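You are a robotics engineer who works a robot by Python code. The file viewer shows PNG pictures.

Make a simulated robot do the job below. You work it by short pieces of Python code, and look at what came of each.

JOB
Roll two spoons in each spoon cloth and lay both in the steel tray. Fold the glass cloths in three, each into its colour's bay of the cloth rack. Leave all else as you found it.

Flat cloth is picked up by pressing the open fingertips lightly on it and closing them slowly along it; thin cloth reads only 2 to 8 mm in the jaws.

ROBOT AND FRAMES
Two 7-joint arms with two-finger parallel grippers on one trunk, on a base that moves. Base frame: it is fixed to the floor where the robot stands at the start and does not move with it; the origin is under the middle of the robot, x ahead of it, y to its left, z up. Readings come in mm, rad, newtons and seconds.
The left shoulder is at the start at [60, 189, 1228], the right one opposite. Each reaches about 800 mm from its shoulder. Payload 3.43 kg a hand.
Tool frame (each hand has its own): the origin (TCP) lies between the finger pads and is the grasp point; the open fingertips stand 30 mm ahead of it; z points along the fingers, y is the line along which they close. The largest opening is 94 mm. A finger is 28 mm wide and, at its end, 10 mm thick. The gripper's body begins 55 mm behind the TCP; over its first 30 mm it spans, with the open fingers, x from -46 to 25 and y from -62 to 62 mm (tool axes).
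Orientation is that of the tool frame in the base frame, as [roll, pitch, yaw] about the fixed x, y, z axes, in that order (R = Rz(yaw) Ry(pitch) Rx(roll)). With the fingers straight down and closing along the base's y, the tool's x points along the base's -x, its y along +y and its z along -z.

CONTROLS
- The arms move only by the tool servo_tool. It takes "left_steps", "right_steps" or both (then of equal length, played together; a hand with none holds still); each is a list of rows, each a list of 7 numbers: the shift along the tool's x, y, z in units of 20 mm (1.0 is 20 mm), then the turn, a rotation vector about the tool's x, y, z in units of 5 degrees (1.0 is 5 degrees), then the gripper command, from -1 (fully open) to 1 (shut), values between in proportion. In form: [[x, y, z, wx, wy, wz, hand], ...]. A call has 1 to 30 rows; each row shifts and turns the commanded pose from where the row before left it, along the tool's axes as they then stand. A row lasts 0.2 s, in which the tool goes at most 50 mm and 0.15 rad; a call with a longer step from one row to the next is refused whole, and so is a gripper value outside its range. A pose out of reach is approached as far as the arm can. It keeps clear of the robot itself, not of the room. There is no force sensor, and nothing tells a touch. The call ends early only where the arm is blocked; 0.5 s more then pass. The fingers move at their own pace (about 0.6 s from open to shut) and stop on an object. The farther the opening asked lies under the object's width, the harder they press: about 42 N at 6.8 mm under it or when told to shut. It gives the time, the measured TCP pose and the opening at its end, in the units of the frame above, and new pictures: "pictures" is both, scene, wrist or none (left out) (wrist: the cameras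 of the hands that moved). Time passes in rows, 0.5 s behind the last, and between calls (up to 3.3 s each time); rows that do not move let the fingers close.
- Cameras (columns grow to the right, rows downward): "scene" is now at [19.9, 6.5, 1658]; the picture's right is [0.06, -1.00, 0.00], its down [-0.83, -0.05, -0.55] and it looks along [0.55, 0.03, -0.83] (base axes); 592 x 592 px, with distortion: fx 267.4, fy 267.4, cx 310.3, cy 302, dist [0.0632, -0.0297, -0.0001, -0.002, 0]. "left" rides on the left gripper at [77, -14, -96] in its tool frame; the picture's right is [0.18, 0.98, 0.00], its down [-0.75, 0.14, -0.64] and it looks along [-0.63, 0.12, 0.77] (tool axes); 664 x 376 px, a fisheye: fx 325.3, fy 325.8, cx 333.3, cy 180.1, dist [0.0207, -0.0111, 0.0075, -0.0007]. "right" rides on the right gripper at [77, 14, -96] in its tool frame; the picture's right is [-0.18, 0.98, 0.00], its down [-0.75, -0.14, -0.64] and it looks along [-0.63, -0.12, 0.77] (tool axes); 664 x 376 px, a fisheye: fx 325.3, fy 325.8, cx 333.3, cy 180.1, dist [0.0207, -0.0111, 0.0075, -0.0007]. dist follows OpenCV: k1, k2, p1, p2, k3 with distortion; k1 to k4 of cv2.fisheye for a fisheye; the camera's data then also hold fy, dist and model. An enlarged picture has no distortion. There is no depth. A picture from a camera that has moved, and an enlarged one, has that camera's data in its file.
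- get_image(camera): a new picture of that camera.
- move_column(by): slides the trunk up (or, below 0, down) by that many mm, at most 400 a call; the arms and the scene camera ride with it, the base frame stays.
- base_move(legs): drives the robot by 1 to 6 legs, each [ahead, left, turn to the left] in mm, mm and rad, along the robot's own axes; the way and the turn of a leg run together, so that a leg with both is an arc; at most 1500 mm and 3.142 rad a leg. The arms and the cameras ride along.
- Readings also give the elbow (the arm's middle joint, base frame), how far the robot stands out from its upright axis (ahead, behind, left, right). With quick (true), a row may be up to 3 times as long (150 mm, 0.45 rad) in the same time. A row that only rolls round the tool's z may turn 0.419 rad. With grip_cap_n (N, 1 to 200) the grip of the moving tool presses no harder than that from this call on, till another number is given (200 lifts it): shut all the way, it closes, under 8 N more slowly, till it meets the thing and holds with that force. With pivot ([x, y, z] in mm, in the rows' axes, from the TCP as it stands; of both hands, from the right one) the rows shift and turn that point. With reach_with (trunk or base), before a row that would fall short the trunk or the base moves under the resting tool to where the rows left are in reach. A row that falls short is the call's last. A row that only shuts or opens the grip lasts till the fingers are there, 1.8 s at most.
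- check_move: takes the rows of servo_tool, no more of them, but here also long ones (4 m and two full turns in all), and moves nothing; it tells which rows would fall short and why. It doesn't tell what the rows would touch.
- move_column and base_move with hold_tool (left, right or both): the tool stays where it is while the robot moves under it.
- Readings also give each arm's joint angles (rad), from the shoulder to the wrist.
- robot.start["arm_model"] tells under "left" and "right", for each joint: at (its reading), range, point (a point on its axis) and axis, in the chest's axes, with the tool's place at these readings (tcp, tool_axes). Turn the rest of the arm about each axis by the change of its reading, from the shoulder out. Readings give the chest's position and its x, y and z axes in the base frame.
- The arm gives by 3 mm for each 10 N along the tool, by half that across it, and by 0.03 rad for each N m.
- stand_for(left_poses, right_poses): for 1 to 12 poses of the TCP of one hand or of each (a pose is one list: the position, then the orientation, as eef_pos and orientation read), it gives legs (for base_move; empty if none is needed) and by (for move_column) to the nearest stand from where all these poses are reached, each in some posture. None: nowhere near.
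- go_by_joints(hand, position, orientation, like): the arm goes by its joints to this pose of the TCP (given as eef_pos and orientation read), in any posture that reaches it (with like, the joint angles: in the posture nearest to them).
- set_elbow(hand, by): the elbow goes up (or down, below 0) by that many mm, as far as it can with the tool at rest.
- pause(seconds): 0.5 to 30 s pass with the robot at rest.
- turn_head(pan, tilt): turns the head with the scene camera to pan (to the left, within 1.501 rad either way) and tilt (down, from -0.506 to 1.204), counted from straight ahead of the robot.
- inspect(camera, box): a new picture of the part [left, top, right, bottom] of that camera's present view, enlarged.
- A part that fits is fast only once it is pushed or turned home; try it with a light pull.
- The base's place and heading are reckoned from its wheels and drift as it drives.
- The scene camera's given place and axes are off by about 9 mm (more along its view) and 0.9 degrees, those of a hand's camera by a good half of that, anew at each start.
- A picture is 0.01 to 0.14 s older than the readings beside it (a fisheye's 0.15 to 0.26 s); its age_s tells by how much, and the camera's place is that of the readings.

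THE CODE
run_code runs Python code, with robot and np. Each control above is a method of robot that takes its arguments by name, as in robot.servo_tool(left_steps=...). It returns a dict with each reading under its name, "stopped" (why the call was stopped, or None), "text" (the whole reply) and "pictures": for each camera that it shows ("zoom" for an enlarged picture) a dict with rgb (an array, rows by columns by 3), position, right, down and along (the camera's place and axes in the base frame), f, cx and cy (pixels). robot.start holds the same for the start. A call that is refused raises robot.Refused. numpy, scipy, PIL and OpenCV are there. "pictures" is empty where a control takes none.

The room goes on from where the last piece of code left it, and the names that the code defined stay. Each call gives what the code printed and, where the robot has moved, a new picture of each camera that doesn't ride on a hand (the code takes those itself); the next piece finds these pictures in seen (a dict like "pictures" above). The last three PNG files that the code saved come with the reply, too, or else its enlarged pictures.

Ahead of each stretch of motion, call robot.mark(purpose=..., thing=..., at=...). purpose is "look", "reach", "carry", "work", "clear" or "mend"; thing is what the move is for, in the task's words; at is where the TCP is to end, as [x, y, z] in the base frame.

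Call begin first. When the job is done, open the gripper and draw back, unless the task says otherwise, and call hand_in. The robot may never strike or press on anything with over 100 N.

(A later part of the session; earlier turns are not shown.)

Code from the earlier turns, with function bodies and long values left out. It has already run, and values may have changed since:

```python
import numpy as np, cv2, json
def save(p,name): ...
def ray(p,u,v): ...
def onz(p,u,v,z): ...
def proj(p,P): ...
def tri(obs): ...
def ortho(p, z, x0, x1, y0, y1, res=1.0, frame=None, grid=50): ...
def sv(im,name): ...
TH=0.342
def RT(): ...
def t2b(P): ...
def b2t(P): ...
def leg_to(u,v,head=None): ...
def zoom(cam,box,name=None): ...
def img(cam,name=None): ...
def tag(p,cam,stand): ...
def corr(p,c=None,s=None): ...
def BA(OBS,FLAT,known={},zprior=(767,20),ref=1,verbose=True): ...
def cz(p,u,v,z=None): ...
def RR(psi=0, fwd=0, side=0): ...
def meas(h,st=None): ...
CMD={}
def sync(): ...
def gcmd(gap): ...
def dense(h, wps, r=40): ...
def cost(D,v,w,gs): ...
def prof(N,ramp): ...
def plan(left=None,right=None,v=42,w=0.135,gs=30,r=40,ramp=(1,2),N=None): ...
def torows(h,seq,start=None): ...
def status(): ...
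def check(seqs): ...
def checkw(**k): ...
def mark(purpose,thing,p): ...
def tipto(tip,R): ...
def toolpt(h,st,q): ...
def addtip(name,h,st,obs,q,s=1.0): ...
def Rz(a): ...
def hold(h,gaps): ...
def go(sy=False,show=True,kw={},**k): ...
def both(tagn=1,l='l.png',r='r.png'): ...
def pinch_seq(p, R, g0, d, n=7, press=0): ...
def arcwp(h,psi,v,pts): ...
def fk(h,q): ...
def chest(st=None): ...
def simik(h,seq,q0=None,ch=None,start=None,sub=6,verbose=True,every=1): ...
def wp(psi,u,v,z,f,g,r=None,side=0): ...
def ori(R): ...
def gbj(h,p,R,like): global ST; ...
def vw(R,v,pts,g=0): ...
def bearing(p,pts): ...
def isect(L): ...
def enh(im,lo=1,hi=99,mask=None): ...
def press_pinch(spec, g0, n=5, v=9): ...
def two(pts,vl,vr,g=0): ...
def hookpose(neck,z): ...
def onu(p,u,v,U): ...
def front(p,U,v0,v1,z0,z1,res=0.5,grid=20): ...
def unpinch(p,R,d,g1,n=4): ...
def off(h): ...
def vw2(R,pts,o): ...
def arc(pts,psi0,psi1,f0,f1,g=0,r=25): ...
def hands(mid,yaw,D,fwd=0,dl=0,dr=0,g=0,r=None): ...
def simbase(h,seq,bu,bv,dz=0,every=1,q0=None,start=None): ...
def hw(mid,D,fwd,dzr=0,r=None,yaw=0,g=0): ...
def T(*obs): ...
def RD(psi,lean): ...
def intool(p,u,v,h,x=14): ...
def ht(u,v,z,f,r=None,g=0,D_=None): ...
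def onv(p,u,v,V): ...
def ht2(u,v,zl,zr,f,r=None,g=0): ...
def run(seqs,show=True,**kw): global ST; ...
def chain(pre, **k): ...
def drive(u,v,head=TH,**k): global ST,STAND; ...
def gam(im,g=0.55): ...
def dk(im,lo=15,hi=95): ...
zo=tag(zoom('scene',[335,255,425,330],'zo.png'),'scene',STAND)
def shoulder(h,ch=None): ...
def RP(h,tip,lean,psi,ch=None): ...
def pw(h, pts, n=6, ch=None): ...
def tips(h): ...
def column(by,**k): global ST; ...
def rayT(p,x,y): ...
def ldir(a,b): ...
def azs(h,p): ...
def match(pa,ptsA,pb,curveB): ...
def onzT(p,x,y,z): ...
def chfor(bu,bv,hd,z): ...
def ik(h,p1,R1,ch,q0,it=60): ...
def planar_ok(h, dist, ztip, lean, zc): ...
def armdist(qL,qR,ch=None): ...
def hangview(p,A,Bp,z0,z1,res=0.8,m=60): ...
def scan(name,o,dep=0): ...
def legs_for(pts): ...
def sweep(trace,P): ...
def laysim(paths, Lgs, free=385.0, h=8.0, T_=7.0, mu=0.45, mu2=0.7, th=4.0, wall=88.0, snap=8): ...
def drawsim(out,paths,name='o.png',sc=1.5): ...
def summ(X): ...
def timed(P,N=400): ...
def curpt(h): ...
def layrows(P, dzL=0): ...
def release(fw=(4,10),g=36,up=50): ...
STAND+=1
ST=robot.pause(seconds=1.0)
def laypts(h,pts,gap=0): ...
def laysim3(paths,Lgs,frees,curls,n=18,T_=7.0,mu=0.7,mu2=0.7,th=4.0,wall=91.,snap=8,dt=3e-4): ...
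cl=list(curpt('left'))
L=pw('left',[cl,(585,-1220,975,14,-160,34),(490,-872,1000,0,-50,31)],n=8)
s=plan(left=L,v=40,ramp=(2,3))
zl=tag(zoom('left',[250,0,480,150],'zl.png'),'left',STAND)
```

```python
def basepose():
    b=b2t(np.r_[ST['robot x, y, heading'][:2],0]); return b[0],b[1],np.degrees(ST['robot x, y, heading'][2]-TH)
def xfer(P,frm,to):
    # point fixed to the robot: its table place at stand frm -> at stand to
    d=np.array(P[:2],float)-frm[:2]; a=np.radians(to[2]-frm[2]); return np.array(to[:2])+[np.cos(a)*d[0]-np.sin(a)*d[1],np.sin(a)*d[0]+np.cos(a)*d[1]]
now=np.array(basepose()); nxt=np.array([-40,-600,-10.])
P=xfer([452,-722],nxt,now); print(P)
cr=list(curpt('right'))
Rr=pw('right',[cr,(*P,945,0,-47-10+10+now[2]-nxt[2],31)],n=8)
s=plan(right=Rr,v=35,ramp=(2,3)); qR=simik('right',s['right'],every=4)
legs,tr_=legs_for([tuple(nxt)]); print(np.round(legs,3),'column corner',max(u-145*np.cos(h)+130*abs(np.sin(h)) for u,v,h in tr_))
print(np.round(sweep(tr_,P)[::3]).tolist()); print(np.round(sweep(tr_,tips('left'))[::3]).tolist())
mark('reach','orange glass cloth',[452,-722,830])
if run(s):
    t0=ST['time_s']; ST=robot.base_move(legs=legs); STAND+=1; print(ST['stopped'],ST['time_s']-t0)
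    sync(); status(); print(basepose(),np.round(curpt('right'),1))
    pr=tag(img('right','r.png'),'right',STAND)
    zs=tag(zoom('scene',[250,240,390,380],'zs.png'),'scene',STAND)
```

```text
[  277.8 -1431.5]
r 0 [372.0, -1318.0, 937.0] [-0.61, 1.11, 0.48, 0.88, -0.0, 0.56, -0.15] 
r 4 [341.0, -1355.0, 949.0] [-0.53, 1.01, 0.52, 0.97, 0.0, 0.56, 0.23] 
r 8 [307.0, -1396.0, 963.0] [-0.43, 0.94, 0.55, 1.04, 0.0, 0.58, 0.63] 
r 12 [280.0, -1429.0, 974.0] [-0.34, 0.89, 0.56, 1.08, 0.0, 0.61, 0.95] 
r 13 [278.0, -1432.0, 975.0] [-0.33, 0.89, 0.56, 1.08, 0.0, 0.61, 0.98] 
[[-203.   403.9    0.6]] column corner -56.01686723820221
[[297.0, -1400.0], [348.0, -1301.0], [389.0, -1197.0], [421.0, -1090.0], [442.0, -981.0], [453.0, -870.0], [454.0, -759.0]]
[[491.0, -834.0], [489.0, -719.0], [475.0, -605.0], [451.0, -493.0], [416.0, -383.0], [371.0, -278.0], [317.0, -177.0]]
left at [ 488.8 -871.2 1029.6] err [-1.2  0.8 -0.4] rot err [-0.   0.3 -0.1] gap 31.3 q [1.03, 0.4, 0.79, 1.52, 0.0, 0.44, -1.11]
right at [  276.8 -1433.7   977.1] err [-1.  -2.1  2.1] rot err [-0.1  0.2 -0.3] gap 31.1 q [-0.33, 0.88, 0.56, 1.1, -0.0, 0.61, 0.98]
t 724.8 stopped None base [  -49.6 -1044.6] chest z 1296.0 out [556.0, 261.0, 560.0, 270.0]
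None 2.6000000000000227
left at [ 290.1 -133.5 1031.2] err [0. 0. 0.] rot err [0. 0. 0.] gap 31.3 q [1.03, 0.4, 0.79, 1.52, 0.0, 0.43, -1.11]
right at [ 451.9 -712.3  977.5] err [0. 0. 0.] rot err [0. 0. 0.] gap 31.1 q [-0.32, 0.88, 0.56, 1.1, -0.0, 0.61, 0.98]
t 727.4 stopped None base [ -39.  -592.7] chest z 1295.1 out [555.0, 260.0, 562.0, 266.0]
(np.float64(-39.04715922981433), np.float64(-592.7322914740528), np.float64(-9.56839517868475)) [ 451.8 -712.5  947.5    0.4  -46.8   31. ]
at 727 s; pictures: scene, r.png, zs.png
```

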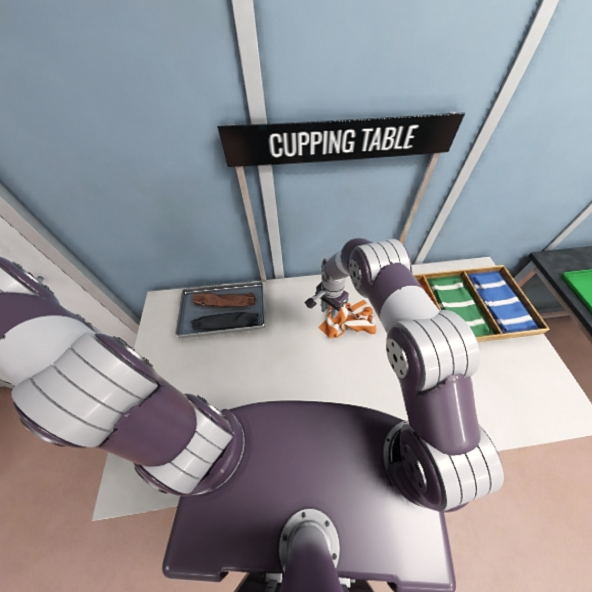

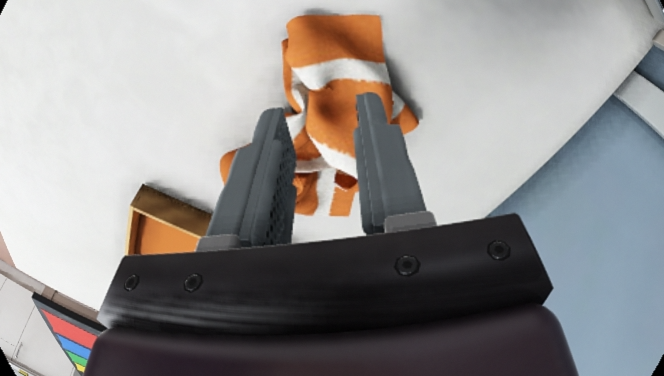

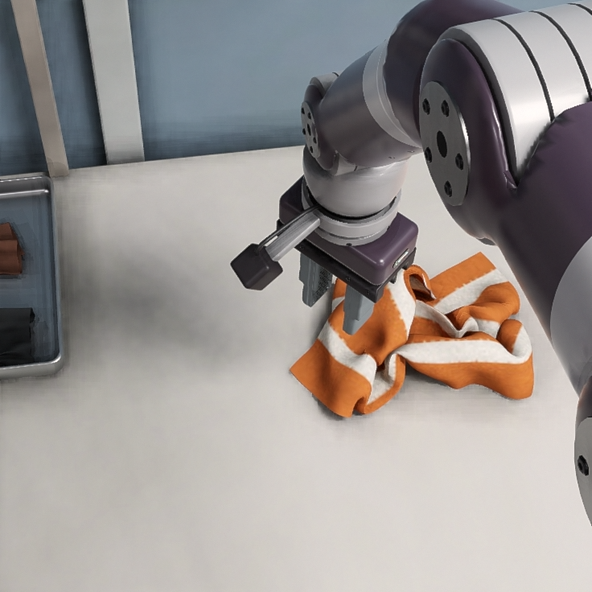

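```python
zr=tag(zoom('right',[275,0,405,130],'zr.png'),'right',STAND)
zs=tag(zoom('scene',[312,302,354,344],'zs.png'),'scene',STAND)
sv(np.hstack([ortho(corr(p),802,400,540,-800,-670,res=0.22,frame=t2b,grid=10) for p in (zs,zr)]),'o.png')
```

```text
at 727 s; pictures: zr.png, zs.png, o.png
```

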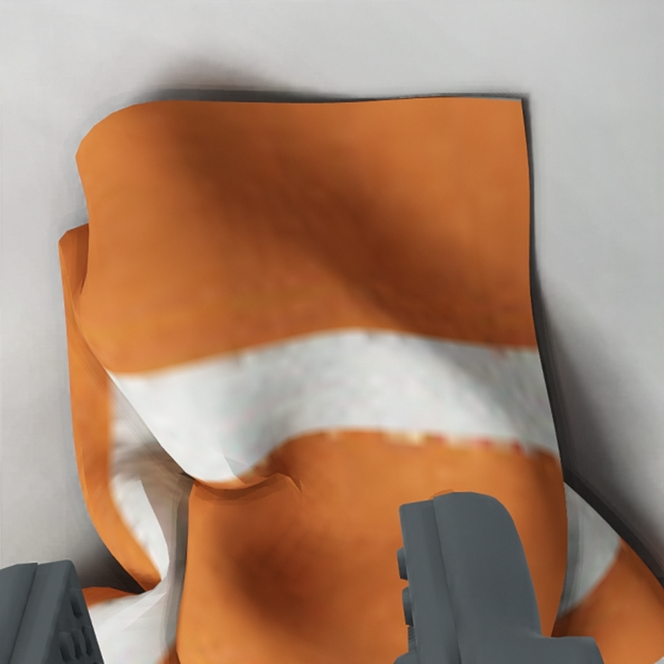

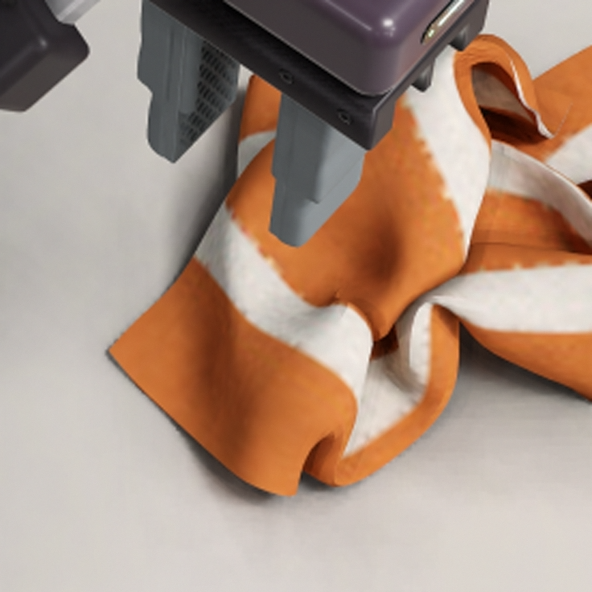

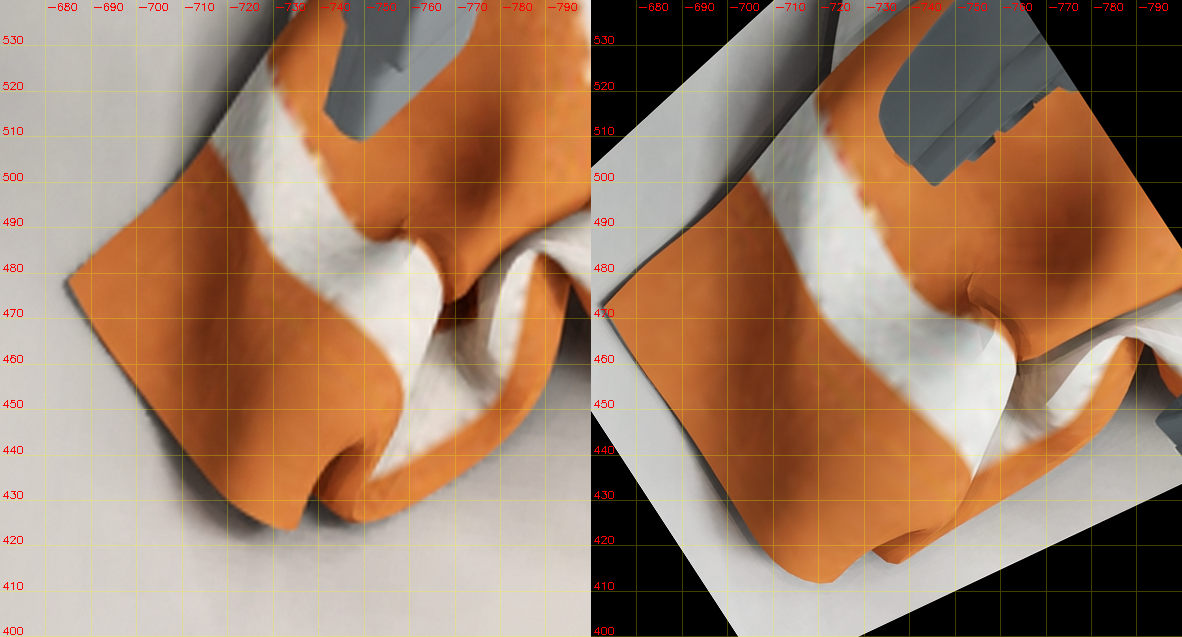

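```python
K=np.array([473,-673.5]); ps_=-39
es=np.array([np.cos(np.radians(ps_)),np.sin(np.radians(ps_))]); el=np.array([es[1],-es[0]])
pc=K+21*el+17*es; print(pc)
Ro=RR(ps_)
s=plan(right=[(np.r_[pc,880],Ro,31,20),(np.r_[pc,866],Ro,31)],v=24,ramp=(1,3))
mark('reach','orange glass cloth',np.r_[pc,830])
run(s)
zr2=tag(zoom('right',[190,0,450,260],'zr.png'),'right',STAND)
im=ortho(corr(zr2),802,400,540,-780,-650,res=0.2,frame=t2b,grid=10)
for sg in (-1,1):
    c_=[pc+sg*a*el+b*es for a,b in ((15.5,-14),(15.5,14),(25.5,14),(25.5,-14))]
    cv2.polylines(im,[np.array([[(-650-p[1])/0.2,(540-p[0])/0.2] for p in c_]).astype(np.int32)],True,(0,0,255),1)
sv(im,'o.png')
```

```text
[ 473.  -700.5]
left at [ 291.8 -135.1 1032. ] err [ 1.7 -1.6  0.8] rot err [0.3 0.1 0.1] gap 31.3 q [1.03, 0.4, 0.79, 1.52, 0.0, 0.44, -1.11]
right at [ 472.3 -703.4  865.4] err [-0.7 -2.9 -0.6] rot err [-0.1 -0.1  0.2] gap 31.1 q [-0.34, 1.33, 0.43, 0.77, 0.0, 0.62, 0.85]
t 729.1 stopped None base [ -39.  -592.7] chest z 1296.0 out [575.0, 260.0, 561.0, 271.0]
at 729 s; pictures: scene, zr.png, o.png
```

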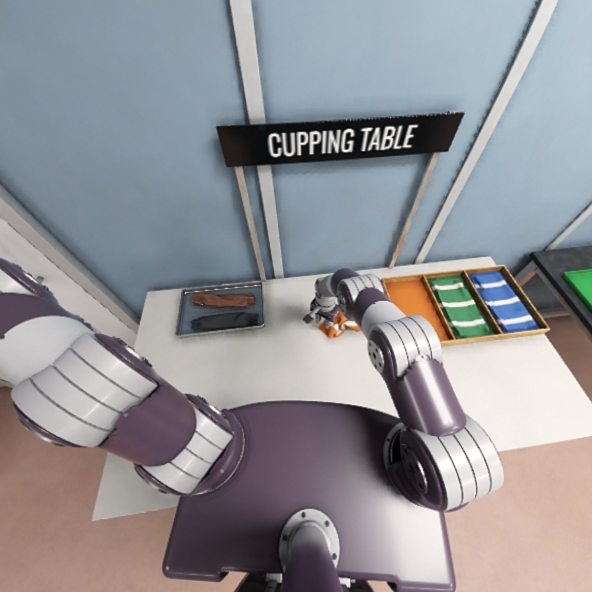

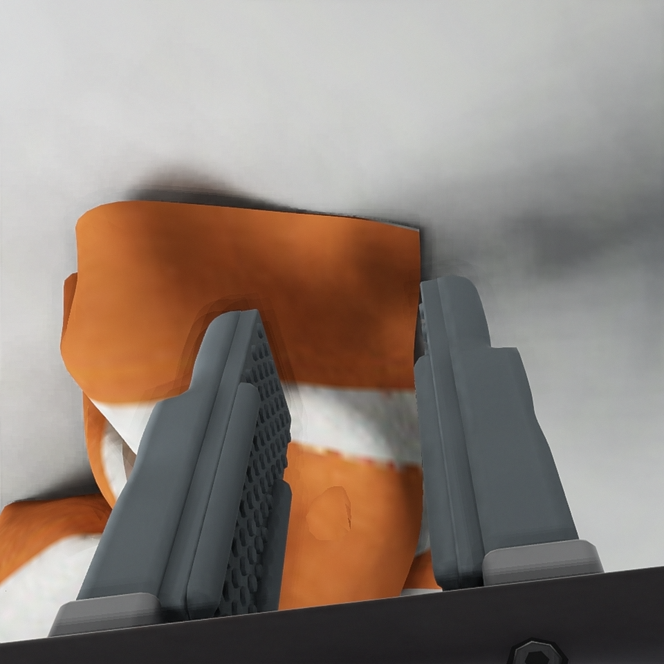

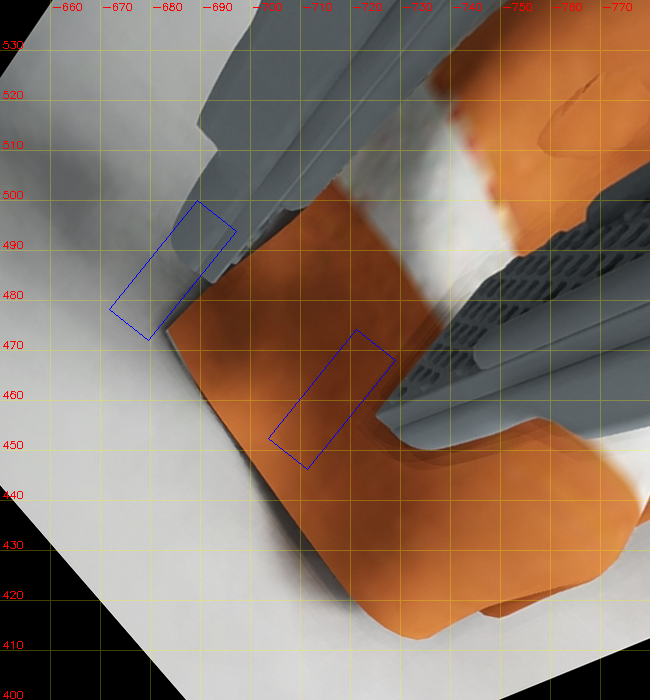

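```python
K=np.array([474.5,-683.5]); ps_=-50
es=np.array([np.cos(np.radians(ps_)),np.sin(np.radians(ps_))]); el=np.array([es[1],-es[0]])
pc=K+21*el+17*es+[0.5,2.0]; print(pc)
Ro=RR(ps_); pO=np.r_[pc,827.3]
s={'right':[(pO+[1.5,4,34],RR(-43),31),(pO+[0.3,1,26],RR(-48),31),(pO+[0,0,18],Ro,31),(pO+[0,0,11],Ro,31),(pO+[0,0,5],Ro,31),(pO+[0,0,1.5],Ro,31),(pO,Ro,31)]}
run(s)
zr2=tag(zoom('right',[190,0,450,260],'zr.png'),'right',STAND)
zs=tag(zoom('scene',[305,300,355,350],'zs.png'),'scene',STAND)
```

```text
[ 469.8 -708. ]
left at [ 290.5 -134.6 1032.5] err [ 0.4 -1.1  1.3] rot err [0.3 0.1 0.1] gap 31.3 q [1.03, 0.4, 0.79, 1.51, 0.0, 0.44, -1.11]
right at [ 470.3 -707.9  832.1] err [0.5 0.1 4.8] rot err [-0.2 -0.2 -0.1] gap 31.0 q [-0.33, 1.47, 0.38, 0.68, -0.0, 0.62, 1.04]
t 730.7 stopped None base [ -39.  -592.7] chest z 1296.6 out [572.0, 260.0, 560.0, 270.0]
at 731 s; pictures: scene, zr.png, zs.png
```

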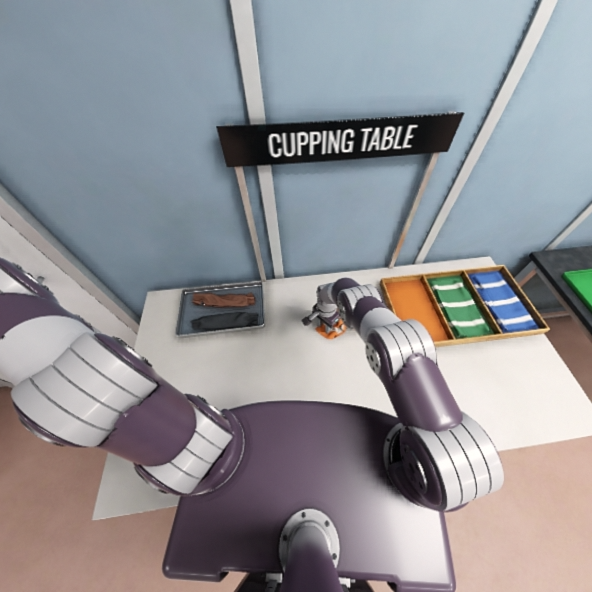

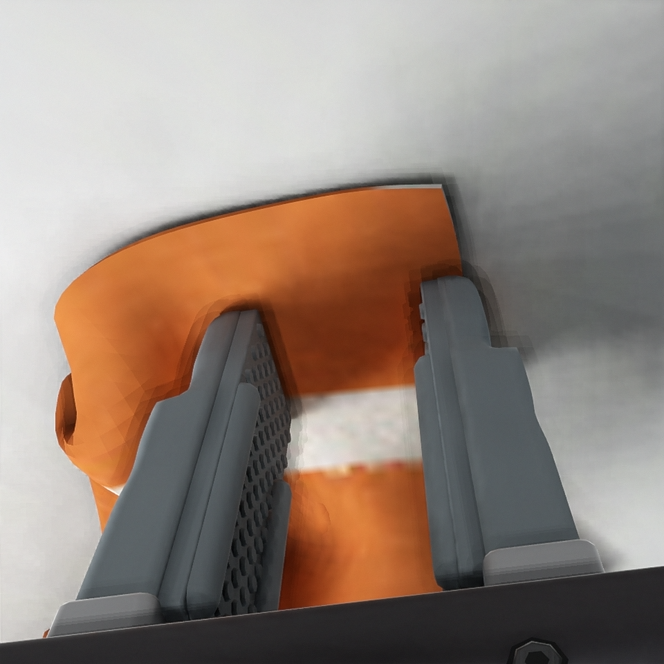

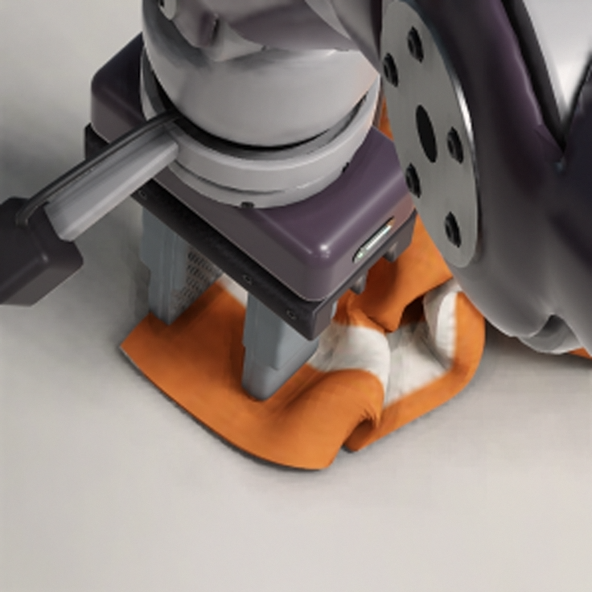

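```python
run({'right':pinch_seq(pO,Ro,31,[0,0,0],n=8)})
zr2=tag(zoom('right',[190,0,450,260],'zr.png'),'right',STAND)
zs=tag(zoom('scene',[305,300,355,350],'zs.png'),'scene',STAND)
```

```text
left at [ 290.6 -134.6 1032.7] err [ 0.5 -1.   1.5] rot err [0.3 0.1 0.1] gap 31.3 q [1.03, 0.4, 0.79, 1.51, 0.0, 0.44, -1.11]
right at [ 471.5 -708.7  832. ] err [ 1.7 -0.7  4.7] rot err [ 0.  -0.3  0. ] gap 1.8 q [-0.33, 1.46, 0.38, 0.68, 0.0, 0.62, 1.03]
t 734.3 stopped None base [ -39.  -592.7] chest z 1296.4 out [573.0, 260.0, 560.0, 270.0]
at 734 s; pictures: scene, zr.png, zs.png
```

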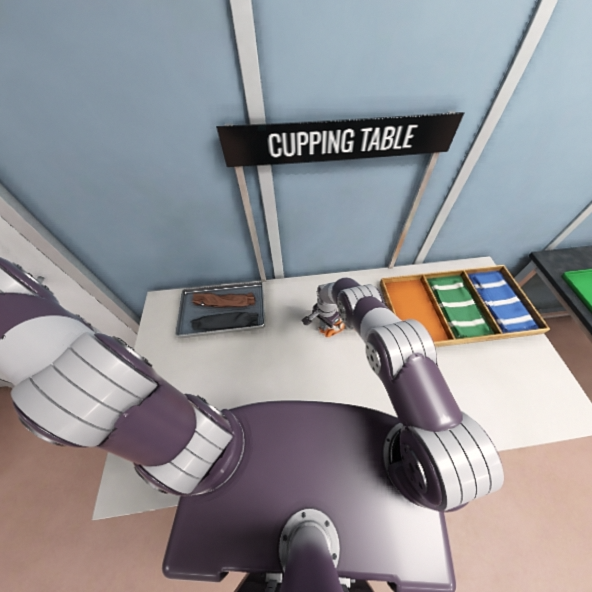

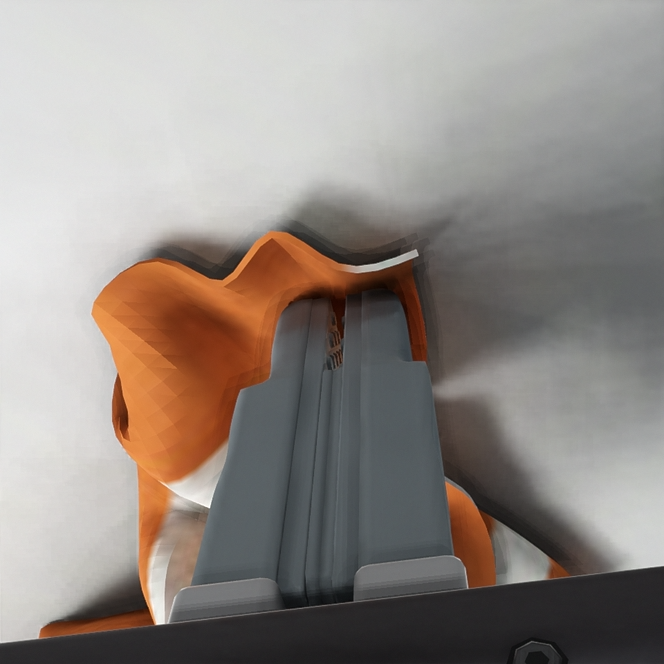

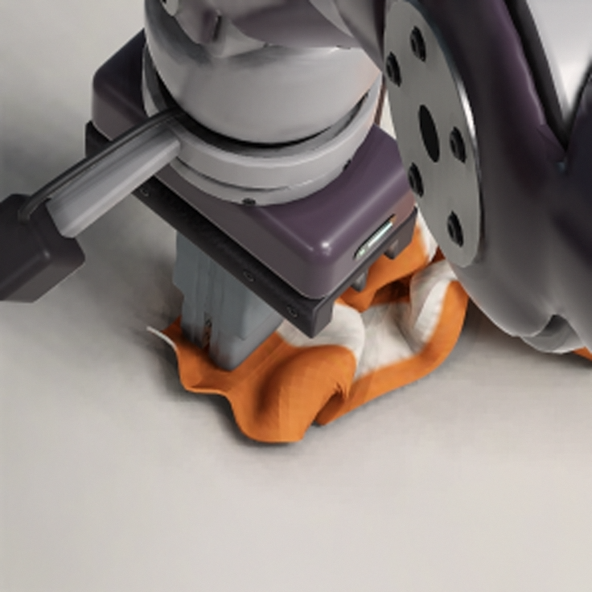

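```python
bp=np.array(basepose()); 
def r2t(a,l): return xfer([a,l],np.zeros(3),bp)
H=r2t(476,-145); print(H)
Rr=pw('right',[(*pO[:2],797.3,0,-50,0),(469,-711,840,0,-50,0),(440,-775,1000,0,-15,0),(*H,1184,7,45,0)],n=6)
cl=curpt('left'); sh=shoulder('left'); W=r2t(421,75)
a0=azs('left',tips('left')); a1=azs('left',[*W,0]); d0=np.linalg.norm(tips('left')[:2]-sh[:2]); d1=np.linalg.norm(W-sh[:2]); print(a0,a1,d0,d1,cl)
pts=[]
for f in np.linspace(0,1,9):
    a=a0+(a1-a0)*f; d=d0+(d1-d0)*f
    pts.append((sh[0]+d*np.cos(np.radians(a)),sh[1]+d*np.sin(np.radians(a)),cl[2]+(1022-cl[2])*f,76*f,cl[4]+(a1-cl[4])*f,31+15*f))
L=pw('left',pts,n=2)
s=plan(left=L,right=Rr,N=28,ramp=(3,4))
qL=simik('left',s['left'],every=5); qR=simik('right',s['right'],every=5); print(armdist(qL,qR).min()); check(s)
```

```text
[ 406.2 -814.8]
49.48204226190591 -27.231266161736936 369.4052854503917 380.6232313387029 (np.float64(290.1227276606613), np.float64(-133.7667807600863), np.float64(1001.2009247199243), np.float64(0.4498660567521635), np.float64(-13.946115518951231), 31.0)
l 0 [294.0, -138.0, 1031.0] [1.02, 0.4, 0.8, 1.51, 0.01, 0.42, -1.11] 
l 5 [349.0, -209.0, 1034.0] [0.77, 0.24, 0.93, 1.67, -0.01, 0.04, -0.88] 
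l 10 [390.0, -306.0, 1035.0] [0.48, -0.28, 1.64, 1.41, -0.01, -0.17, -0.64] 
l 15 [404.0, -407.0, 1034.0] [0.19, -0.18, 1.64, 1.56, -0.0, -0.71, -0.41] 
l 20 [391.0, -497.0, 1032.0] [-0.07, 0.07, 1.64, 1.54, -0.0, -1.2, -0.2] 
l 25 [366.0, -566.0, 1030.0] [-0.28, 0.32, 1.64, 1.43, -0.0, -1.54, -0.02] 
l 27 [363.0, -575.0, 1029.0] [-0.31, 0.35, 1.64, 1.4, -0.0, -1.58, -0.0] 
r 0 [470.0, -708.0, 833.0] [-0.33, 1.48, 0.37, 0.67, 0.0, 0.63, 1.03] 
r 5 [460.0, -731.0, 919.0] [-0.29, 1.09, 0.52, 0.95, 0.0, 0.59, 0.8] 
r 10 [443.0, -769.0, 1016.0] [-0.21, 0.74, 0.58, 1.2, 0.0, 0.62, 0.35] 
r 15 [429.0, -787.0, 1085.0] [-0.17, 0.52, 0.59, 1.35, 0.0, 0.65, -0.05] 
r 20 [416.0, -801.0, 1149.0] [-0.14, 0.33, 0.57, 1.46, 0.0, 0.71, -0.45] 
r 25 [404.0, -813.0, 1206.0] [-0.11, 0.19, 0.53, 1.52, 0.0, 0.79, -0.8] 
r 27 [403.0, -815.0, 1214.0] [-0.1, 0.17, 0.52, 1.53, 0.0, 0.8, -0.85] 
305.0
28 rows: every row is in reach
at 734 s; pictures: scene
```

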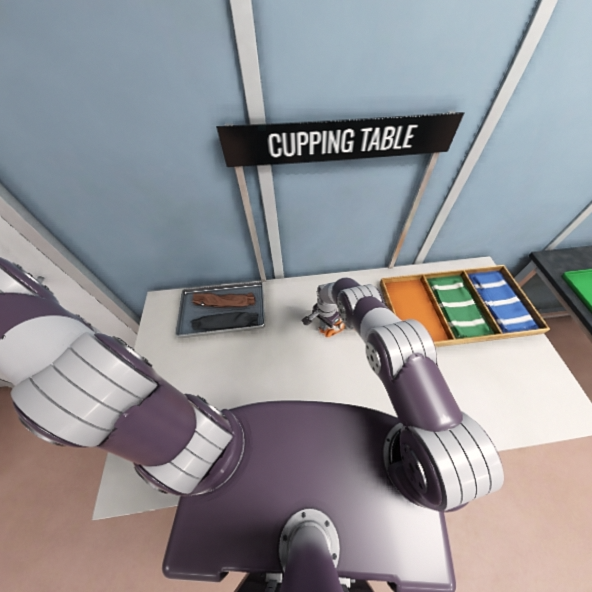

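```python
mark('carry','orange glass cloth',[*H,1330])
if run(s):
    column(116)
    ST=robot.pause(seconds=1.0)
pl=tag(img('left'),'left',STAND); pr=tag(img('right'),'right',STAND); sv(np.hstack([pl['rgb'],pr['rgb']]),'r.png')
zs=tag(zoom('scene',[260,220,430,390],'zs.png'),'scene',STAND)
print(tips('left'),tips('right'))
```

```text
left at [ 365.7 -576.9 1027.2] err [ 3.  -1.4 -2.1] rot err [0.4 0.1 0.2] gap 45.6 q [-0.31, 0.52, 1.44, 1.52, 0.0, -1.67, -0.0]
right at [ 404.1 -816.1 1213.6] err [ 1.5 -1.5 -0.2] rot err [0.1 0.1 0.3] gap 1.8 q [-0.1, 0.09, 0.68, 1.42, 0.0, 0.83, -0.85]
t 741.0 stopped None base [ -39.  -592.7] chest z 1299.1 out [521.0, 260.0, 271.0, 261.0]
left at [ 365.  -576.5 1141.8] err [0. 0. 0.] rot err [0. 0. 0.] gap 45.6 q [-0.31, 0.52, 1.44, 1.53, 0.0, -1.67, -0.0]
right at [ 403.4 -816.2 1328.1] err [0. 0. 0.] rot err [0. 0. 0.] gap 1.8 q [-0.1, 0.09, 0.67, 1.43, 0.0, 0.83, -0.86]
t 743.0 stopped None base [ -39.  -592.7] chest z 1413.0 out [520.0, 260.0, 271.0, 261.0]
[ 390.9 -589.7 1134.4] [ 407.  -816.4 1298.3]
at 744 s; pictures: scene, r.png, zs.png
```

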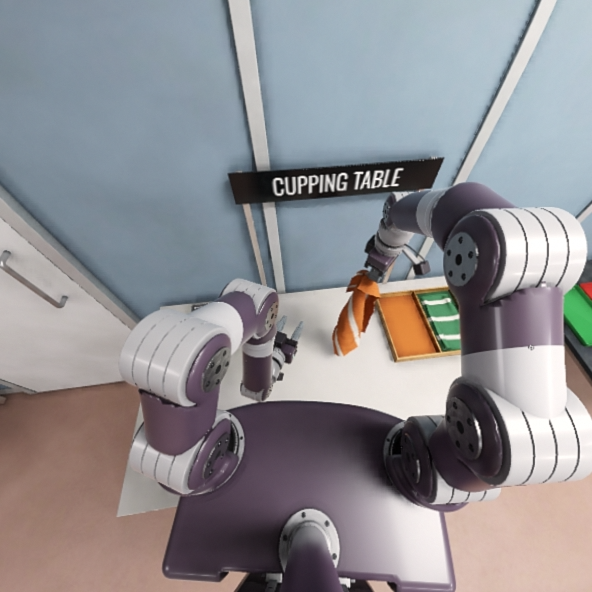

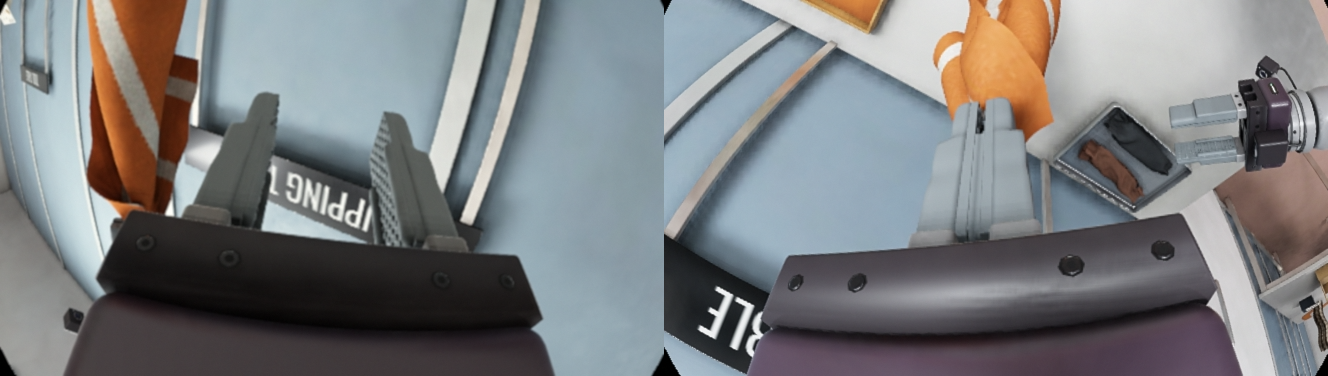

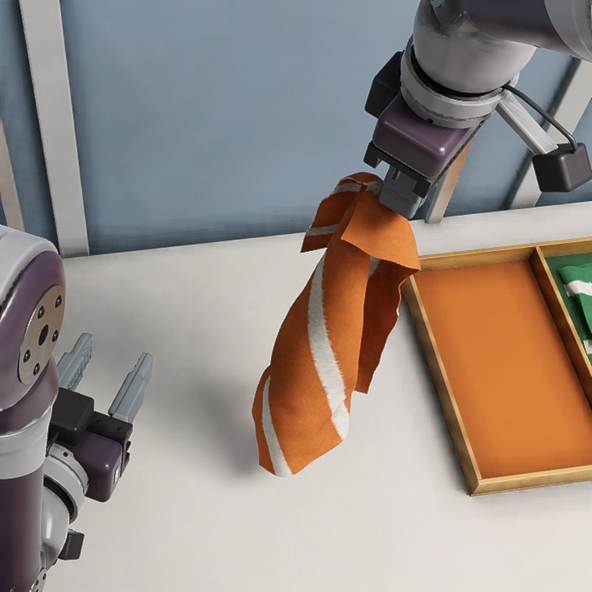

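```python
zs=tag(zoom('scene',[335,255,395,315],'zs.png'),'scene',STAND)
zl=tag(zoom('left',[60,20,280,240],'zl.png'),'left',STAND)
zr=tag(zoom('right',[250,0,420,170],'zr.png'),'right',STAND)
```

```text
at 746 s; pictures: zs.png, zl.png, zr.png
```

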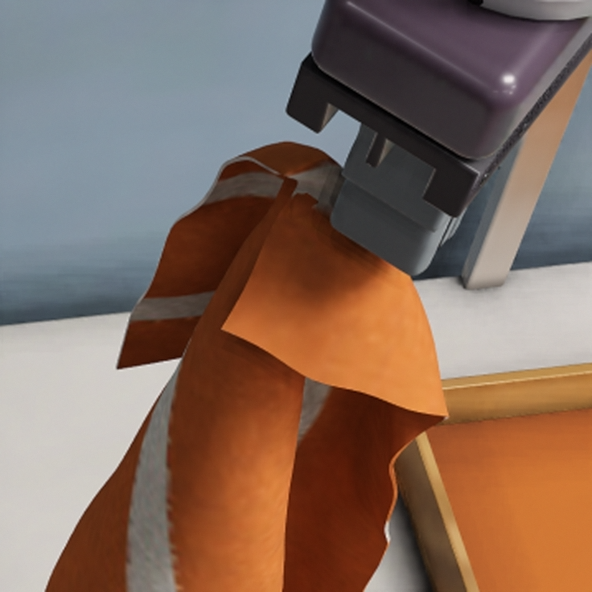

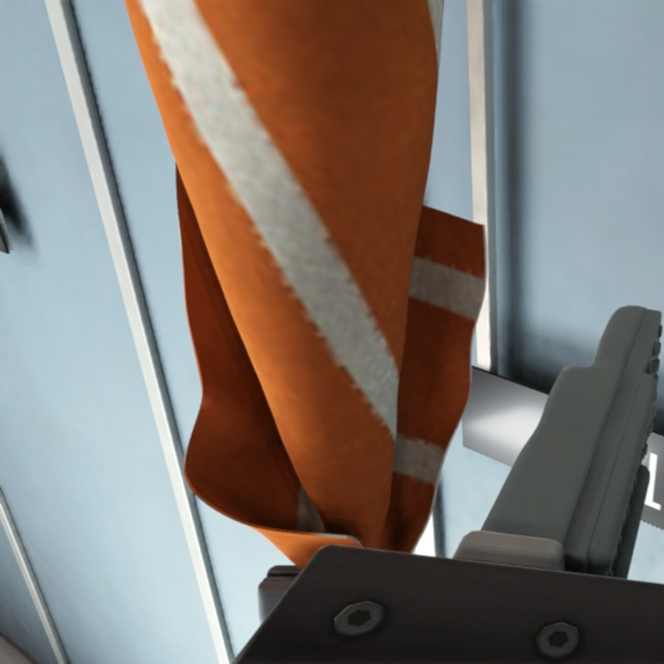

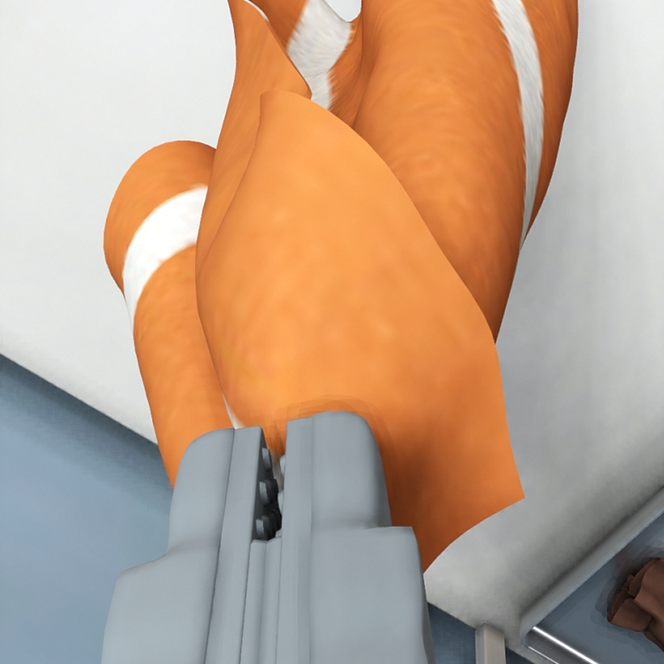

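```python
print('B',T((zs,118,369),(zl,484,225)))
print(ldir((zs,118,369,181,358),(zl,484,225,425,206)))
print('s3',T((zs,131,321),(zl,485,280)),T((zs,141,300),(zl,476,320)))
print('s2',T((zs,205,203),(zl,447,450)))
print('K1',T((zs,222,328),(zr,524,497)),T((zs,222,328),(zl,361,541)))
print('fold',T((zs,447,417),(zr,261,95)))
for x,y in ((183,358),(120,460),(45,590)):
    print([onzT(zs,x,y,z).tolist() for z in (1160,1130,1100)])
for x,y in ((424,205),(410,290),(400,370)):
    o,d=rayT(zl,x,y); print([np.round(o+d*(u-o[0])/d[0]).tolist() for u in (380,400,420)])
print(shoulder('left'),curpt('right'))
```

```text
B (array([ 488.2, -778.6, 1130.8]), [0.4, 0.4])
(array([ 0.1, -1. , -0. ]), 'az -83 el -1 cond 0.93')
s3 (array([ 489.7, -780.1, 1156. ]), [0.4, 0.4]) (array([ 484.1, -780. , 1174.7]), [0.7, 0.7])
s2 (array([ 469.8, -787.3, 1241.8]), [0.1, 0.1])
K1 (array([ 405. , -776. , 1263.5]), [2.3, 2.3]) (array([ 410.2, -774.9, 1262.7]), [2.2, 2.2])
fold (array([ 386.5, -843.2, 1237.1]), [2.1, 2.1])
[[470.5, -792.9, 1160.0], [491.4, -801.7, 1130.0], [512.3, -810.4, 1100.0]]
[[432.9, -764.8, 1160.0], [452.2, -772.3, 1130.0], [471.5, -779.9, 1100.0]]
[[387.6, -732.7, 1160.0], [404.9, -738.8, 1130.0], [422.3, -745.0, 1100.0]]
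[[380.0, -684.0, 1111.0], [400.0, -709.0, 1114.0], [420.0, -733.0, 1117.0]]
[[380.0, -691.0, 1133.0], [400.0, -717.0, 1140.0], [420.0, -743.0, 1148.0]]
[[380.0, -697.0, 1158.0], [400.0, -724.0, 1169.0], [420.0, -751.0, 1180.0]]
[  52.  -417.5 1313.8] (np.float64(407.03172564517394), np.float64(-816.3590748555735), np.float64(1298.3158861228196), np.float64(6.877809613734538), np.float64(45.14468703234133), 0.0)
at 746 s; pictures: none, as the robot has not moved
```

```python
cr=list(curpt('right')); cl=list(curpt('left'))
Rr=pw('right',[cr,(407,-816,1298,7,80,0)],n=4)
W=(398,-678,1152)
L=pw('left',[cl,(*W,80,azs('left',W),46)],n=4)
s=plan(left=L,right=Rr,v=16,w=0.07,ramp=(2,4))
q=simik('left',s['left'],every=5); check(s)
mark('reach','orange glass cloth',L[-1][0])
run(s)
ST=robot.pause(seconds=0.8)
zs=tag(zoom('scene',[295,255,385,345],'zs.png'),'scene',STAND)
pl=tag(img('left','l.png'),'left',STAND)
zl=tag(zoom('left',[200,0,400,200],'zl.png'),'left',STAND)
```

```text
l 0 [365.0, -580.0, 1142.0] [-0.31, 0.52, 1.44, 1.52, -0.0, -1.67, -0.0] 
l 5 [370.0, -623.0, 1150.0] [-0.41, 0.53, 1.4, 1.48, 0.0, -1.63, 0.0] 
l 10 [374.0, -658.0, 1157.0] [-0.47, 0.54, 1.36, 1.44, 0.0, -1.6, 0.0] 
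l 11 [374.0, -660.0, 1157.0] [-0.48, 0.54, 1.36, 1.44, 0.0, -1.59, 0.0] 
12 rows: every row is in reach
left at [ 374.5 -660.5 1157.6] err [ 0.1 -0.3  0.4] rot err [-0.1  0.1 -0. ] gap 45.6 q [-0.48, 0.53, 1.36, 1.44, 0.01, -1.6, 0.0]
right at [ 403.3 -815.2 1328.3] err [-0.1  0.6  0.5] rot err [ 0.2 -0.2 -0.1] gap 1.8 q [-0.1, 0.09, 0.67, 1.44, 0.0, 0.82, -1.46]
t 749.2 stopped None base [ -39.  -592.7] chest z 1413.1 out [514.0, 260.0, 277.0, 261.0]
at 750 s; pictures: scene, zs.png, l.png, zl.png
```

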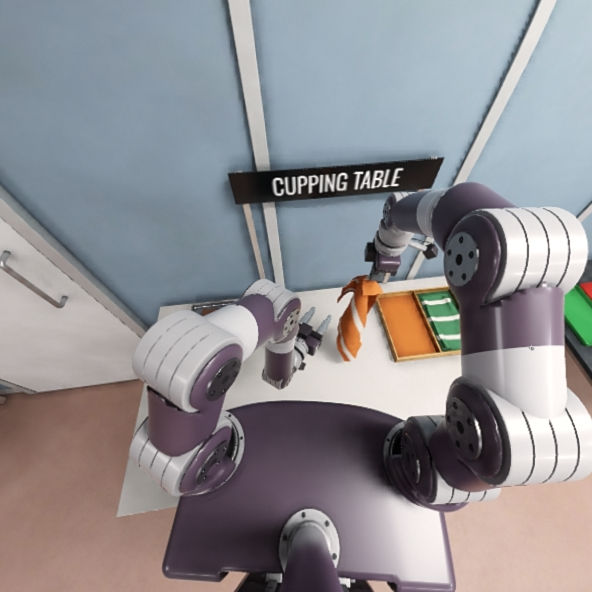

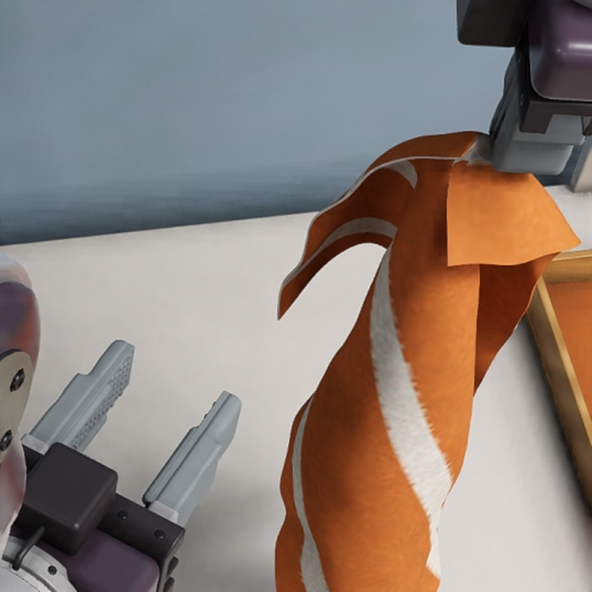

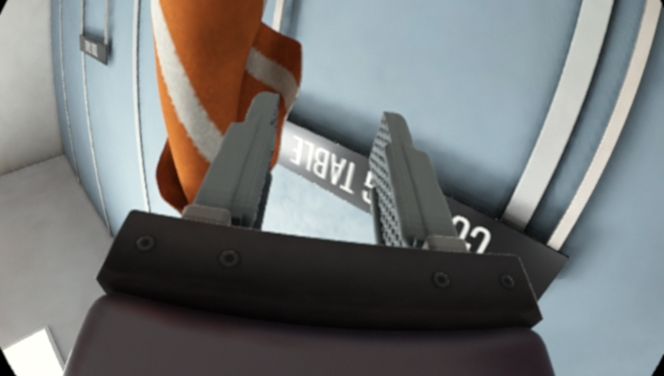

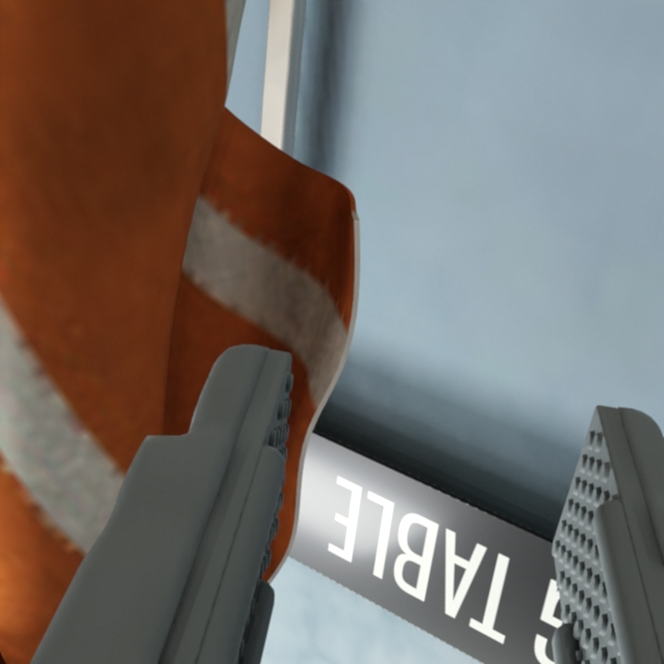

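```python
print('B',T((zs,278,319),(zl,357,218)))
match(zs,[(290,305),(305,285),(330,259),(360,243),(385,248)],zl,[(357,218),(355,200),(345,186),(300,163),(265,142),(226,107)])
match(zs,[(280,290),(300,263),(309,228)],zl,[(357,218),(357,280),(347,350),(315,425),(300,480),(292,545)])
print(np.round(b2t(corr(zl)['position'])),azs('left',[455,-735,0]))
for x,y in ((372,285),(340,345),(312,395)):
    print([onzT(zs,x,y,z).tolist() for z in (1160,1140,1120)])
for x,y in ((226,107),(195,200),(172,330)):
    o,d=rayT(zl,x,y); print([np.round(o+d*(u-o[0])/d[0]).tolist() for u in (390,410,430)])
```

```text
B (array([ 448.5, -739.8, 1129.2]), [0.6, 0.6])
(290, 305) (0.0, array([ 455.7, -746.4, 1130.5]), (357, 218))
(305, 285) (0.0, array([ 466.6, -755.9, 1131. ]), (356, 211))
(330, 259) (0.0, array([ 482.1, -771.7, 1129.6]), (349, 192))
(360, 243) (0.1, array([ 491. , -789. , 1128.8]), (323, 175))
(385, 248) (0.0, array([ 488.5, -802.1, 1125.9]), (283, 153))
(280, 290) (0.0, array([ 429.2, -731.5, 1185. ]), (299, 487))
(300, 263) (0.0, array([ 462.8, -749.9, 1156.6]), (350, 326))
(309, 228) (0.0, array([ 444.8, -745.1, 1210.7]), (292, 545))
[ 280. -603. 1099.] -38.20207804817119
[[444.1, -781.6, 1160.0], [457.3, -787.1, 1140.0], [470.4, -792.6, 1120.0]]
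[[411.8, -759.8, 1160.0], [424.0, -764.7, 1140.0], [436.3, -769.5, 1120.0]]
[[386.0, -741.8, 1160.0], [397.5, -746.1, 1140.0], [409.0, -750.5, 1120.0]]
[[390.0, -720.0, 1109.0], [410.0, -742.0, 1111.0], [430.0, -763.0, 1113.0]]
[[390.0, -726.0, 1123.0], [410.0, -748.0, 1128.0], [430.0, -771.0, 1132.0]]
[[390.0, -730.0, 1145.0], [410.0, -753.0, 1154.0], [430.0, -777.0, 1163.0]]
at 750 s; pictures: none, as the robot has not moved
```

```python
B=np.array([448.5,-740,1129.5]); a=azs('left',B)
R=RP('left',B,84,a); zt=R[:,2]; n=np.array([-np.sin(np.radians(a)),np.cos(np.radians(a)),0])
P=B+7*n+[0,0,9]-zt*0
s=plan(left=[(P-zt*45,R,42,10),(P,R,42)],v=16,ramp=(1,3))
mark('reach','orange glass cloth',P)
run(s)
zl2=tag(zoom('left',[210,20,450,260],'zl.png'),'left',STAND)
zs=tag(zoom('scene',[305,270,365,330],'zs.png'),'scene',STAND)
```

```text
left at [ 452.6 -735.6 1139.9] err [-0.3 -1.   1.4] rot err [-0.2 -0.2  0.3] gap 42.4 q [-0.5, 0.83, 1.14, 1.09, -0.01, -1.39, 0.0]
right at [ 403.7 -816.4 1328.5] err [ 0.3 -0.6  0.7] rot err [ 0.2 -0.2 -0.1] gap 1.8 q [-0.1, 0.09, 0.67, 1.44, 0.0, 0.82, -1.46]
t 753.0 stopped None base [ -39.  -592.7] chest z 1413.1 out [552.0, 260.0, 277.0, 261.0]
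at 753 s; pictures: scene, zl.png, zs.png
```

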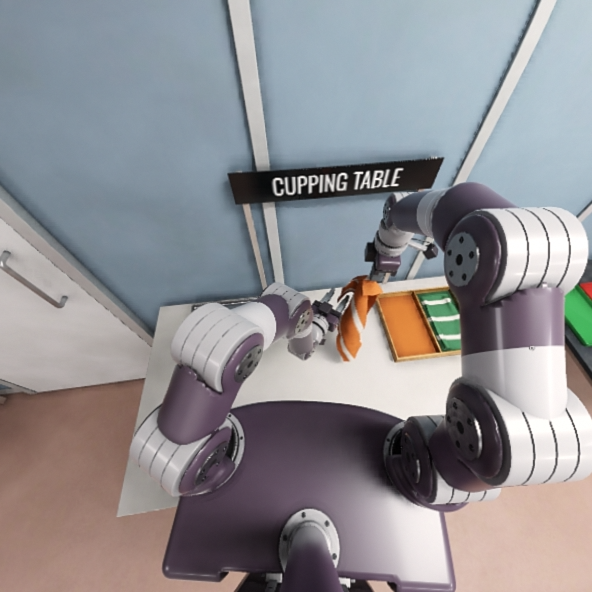

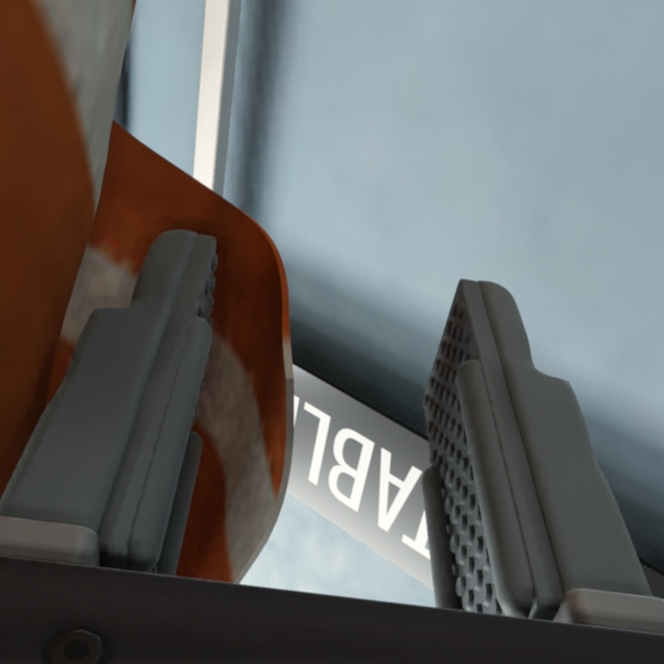

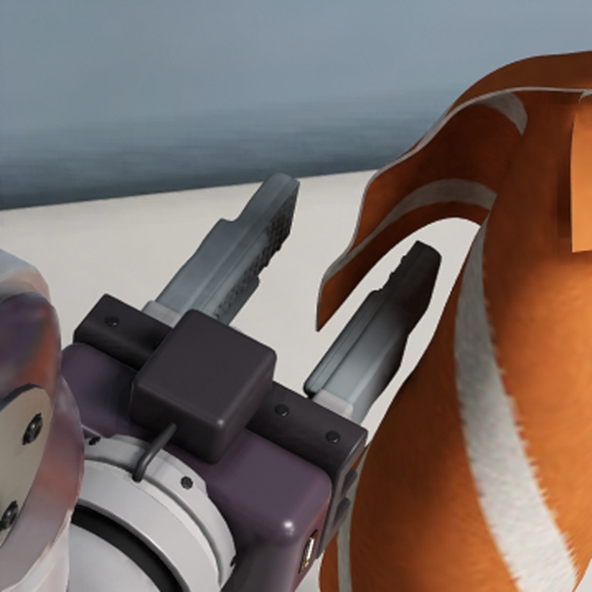

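```python
X,r=T((zs,318,330),(zl2,290,378)); p,R=meas('left'); print(X,r,R.T@(X-p))
p,R=CMD['left']
P2=p-5*n+[0,0,-2]
seq=[(p+(P2-p)*min(1,i/3),R,42*(1-i/6)) for i in range(1,7)]+[(P2,R,0)]
run({'left':seq})
zl2=tag(zoom('left',[210,20,450,260],'zl.png'),'left',STAND)
zs=tag(zoom('scene',[305,260,385,340],'zs.png'),'scene',STAND)
```

```text
[ 448.2 -739.2 1130.8] [0.2, 0.2] [ 9.2 -5.6 -0.3]
left at [ 448.5 -738.5 1139. ] err [-1.3 -0.   2.5] rot err [-0.  -0.   0.1] gap 5.7 q [-0.52, 0.83, 1.14, 1.09, 0.0, -1.39, 0.0]
right at [ 403.6 -816.3 1328.6] err [ 0.2 -0.6  0.8] rot err [ 0.2 -0.2 -0.1] gap 1.8 q [-0.1, 0.09, 0.67, 1.44, 0.0, 0.82, -1.46]
t 755.2 stopped None base [ -39.  -592.7] chest z 1413.1 out [539.0, 260.0, 277.0, 261.0]
at 756 s; pictures: scene, zl.png, zs.png
```

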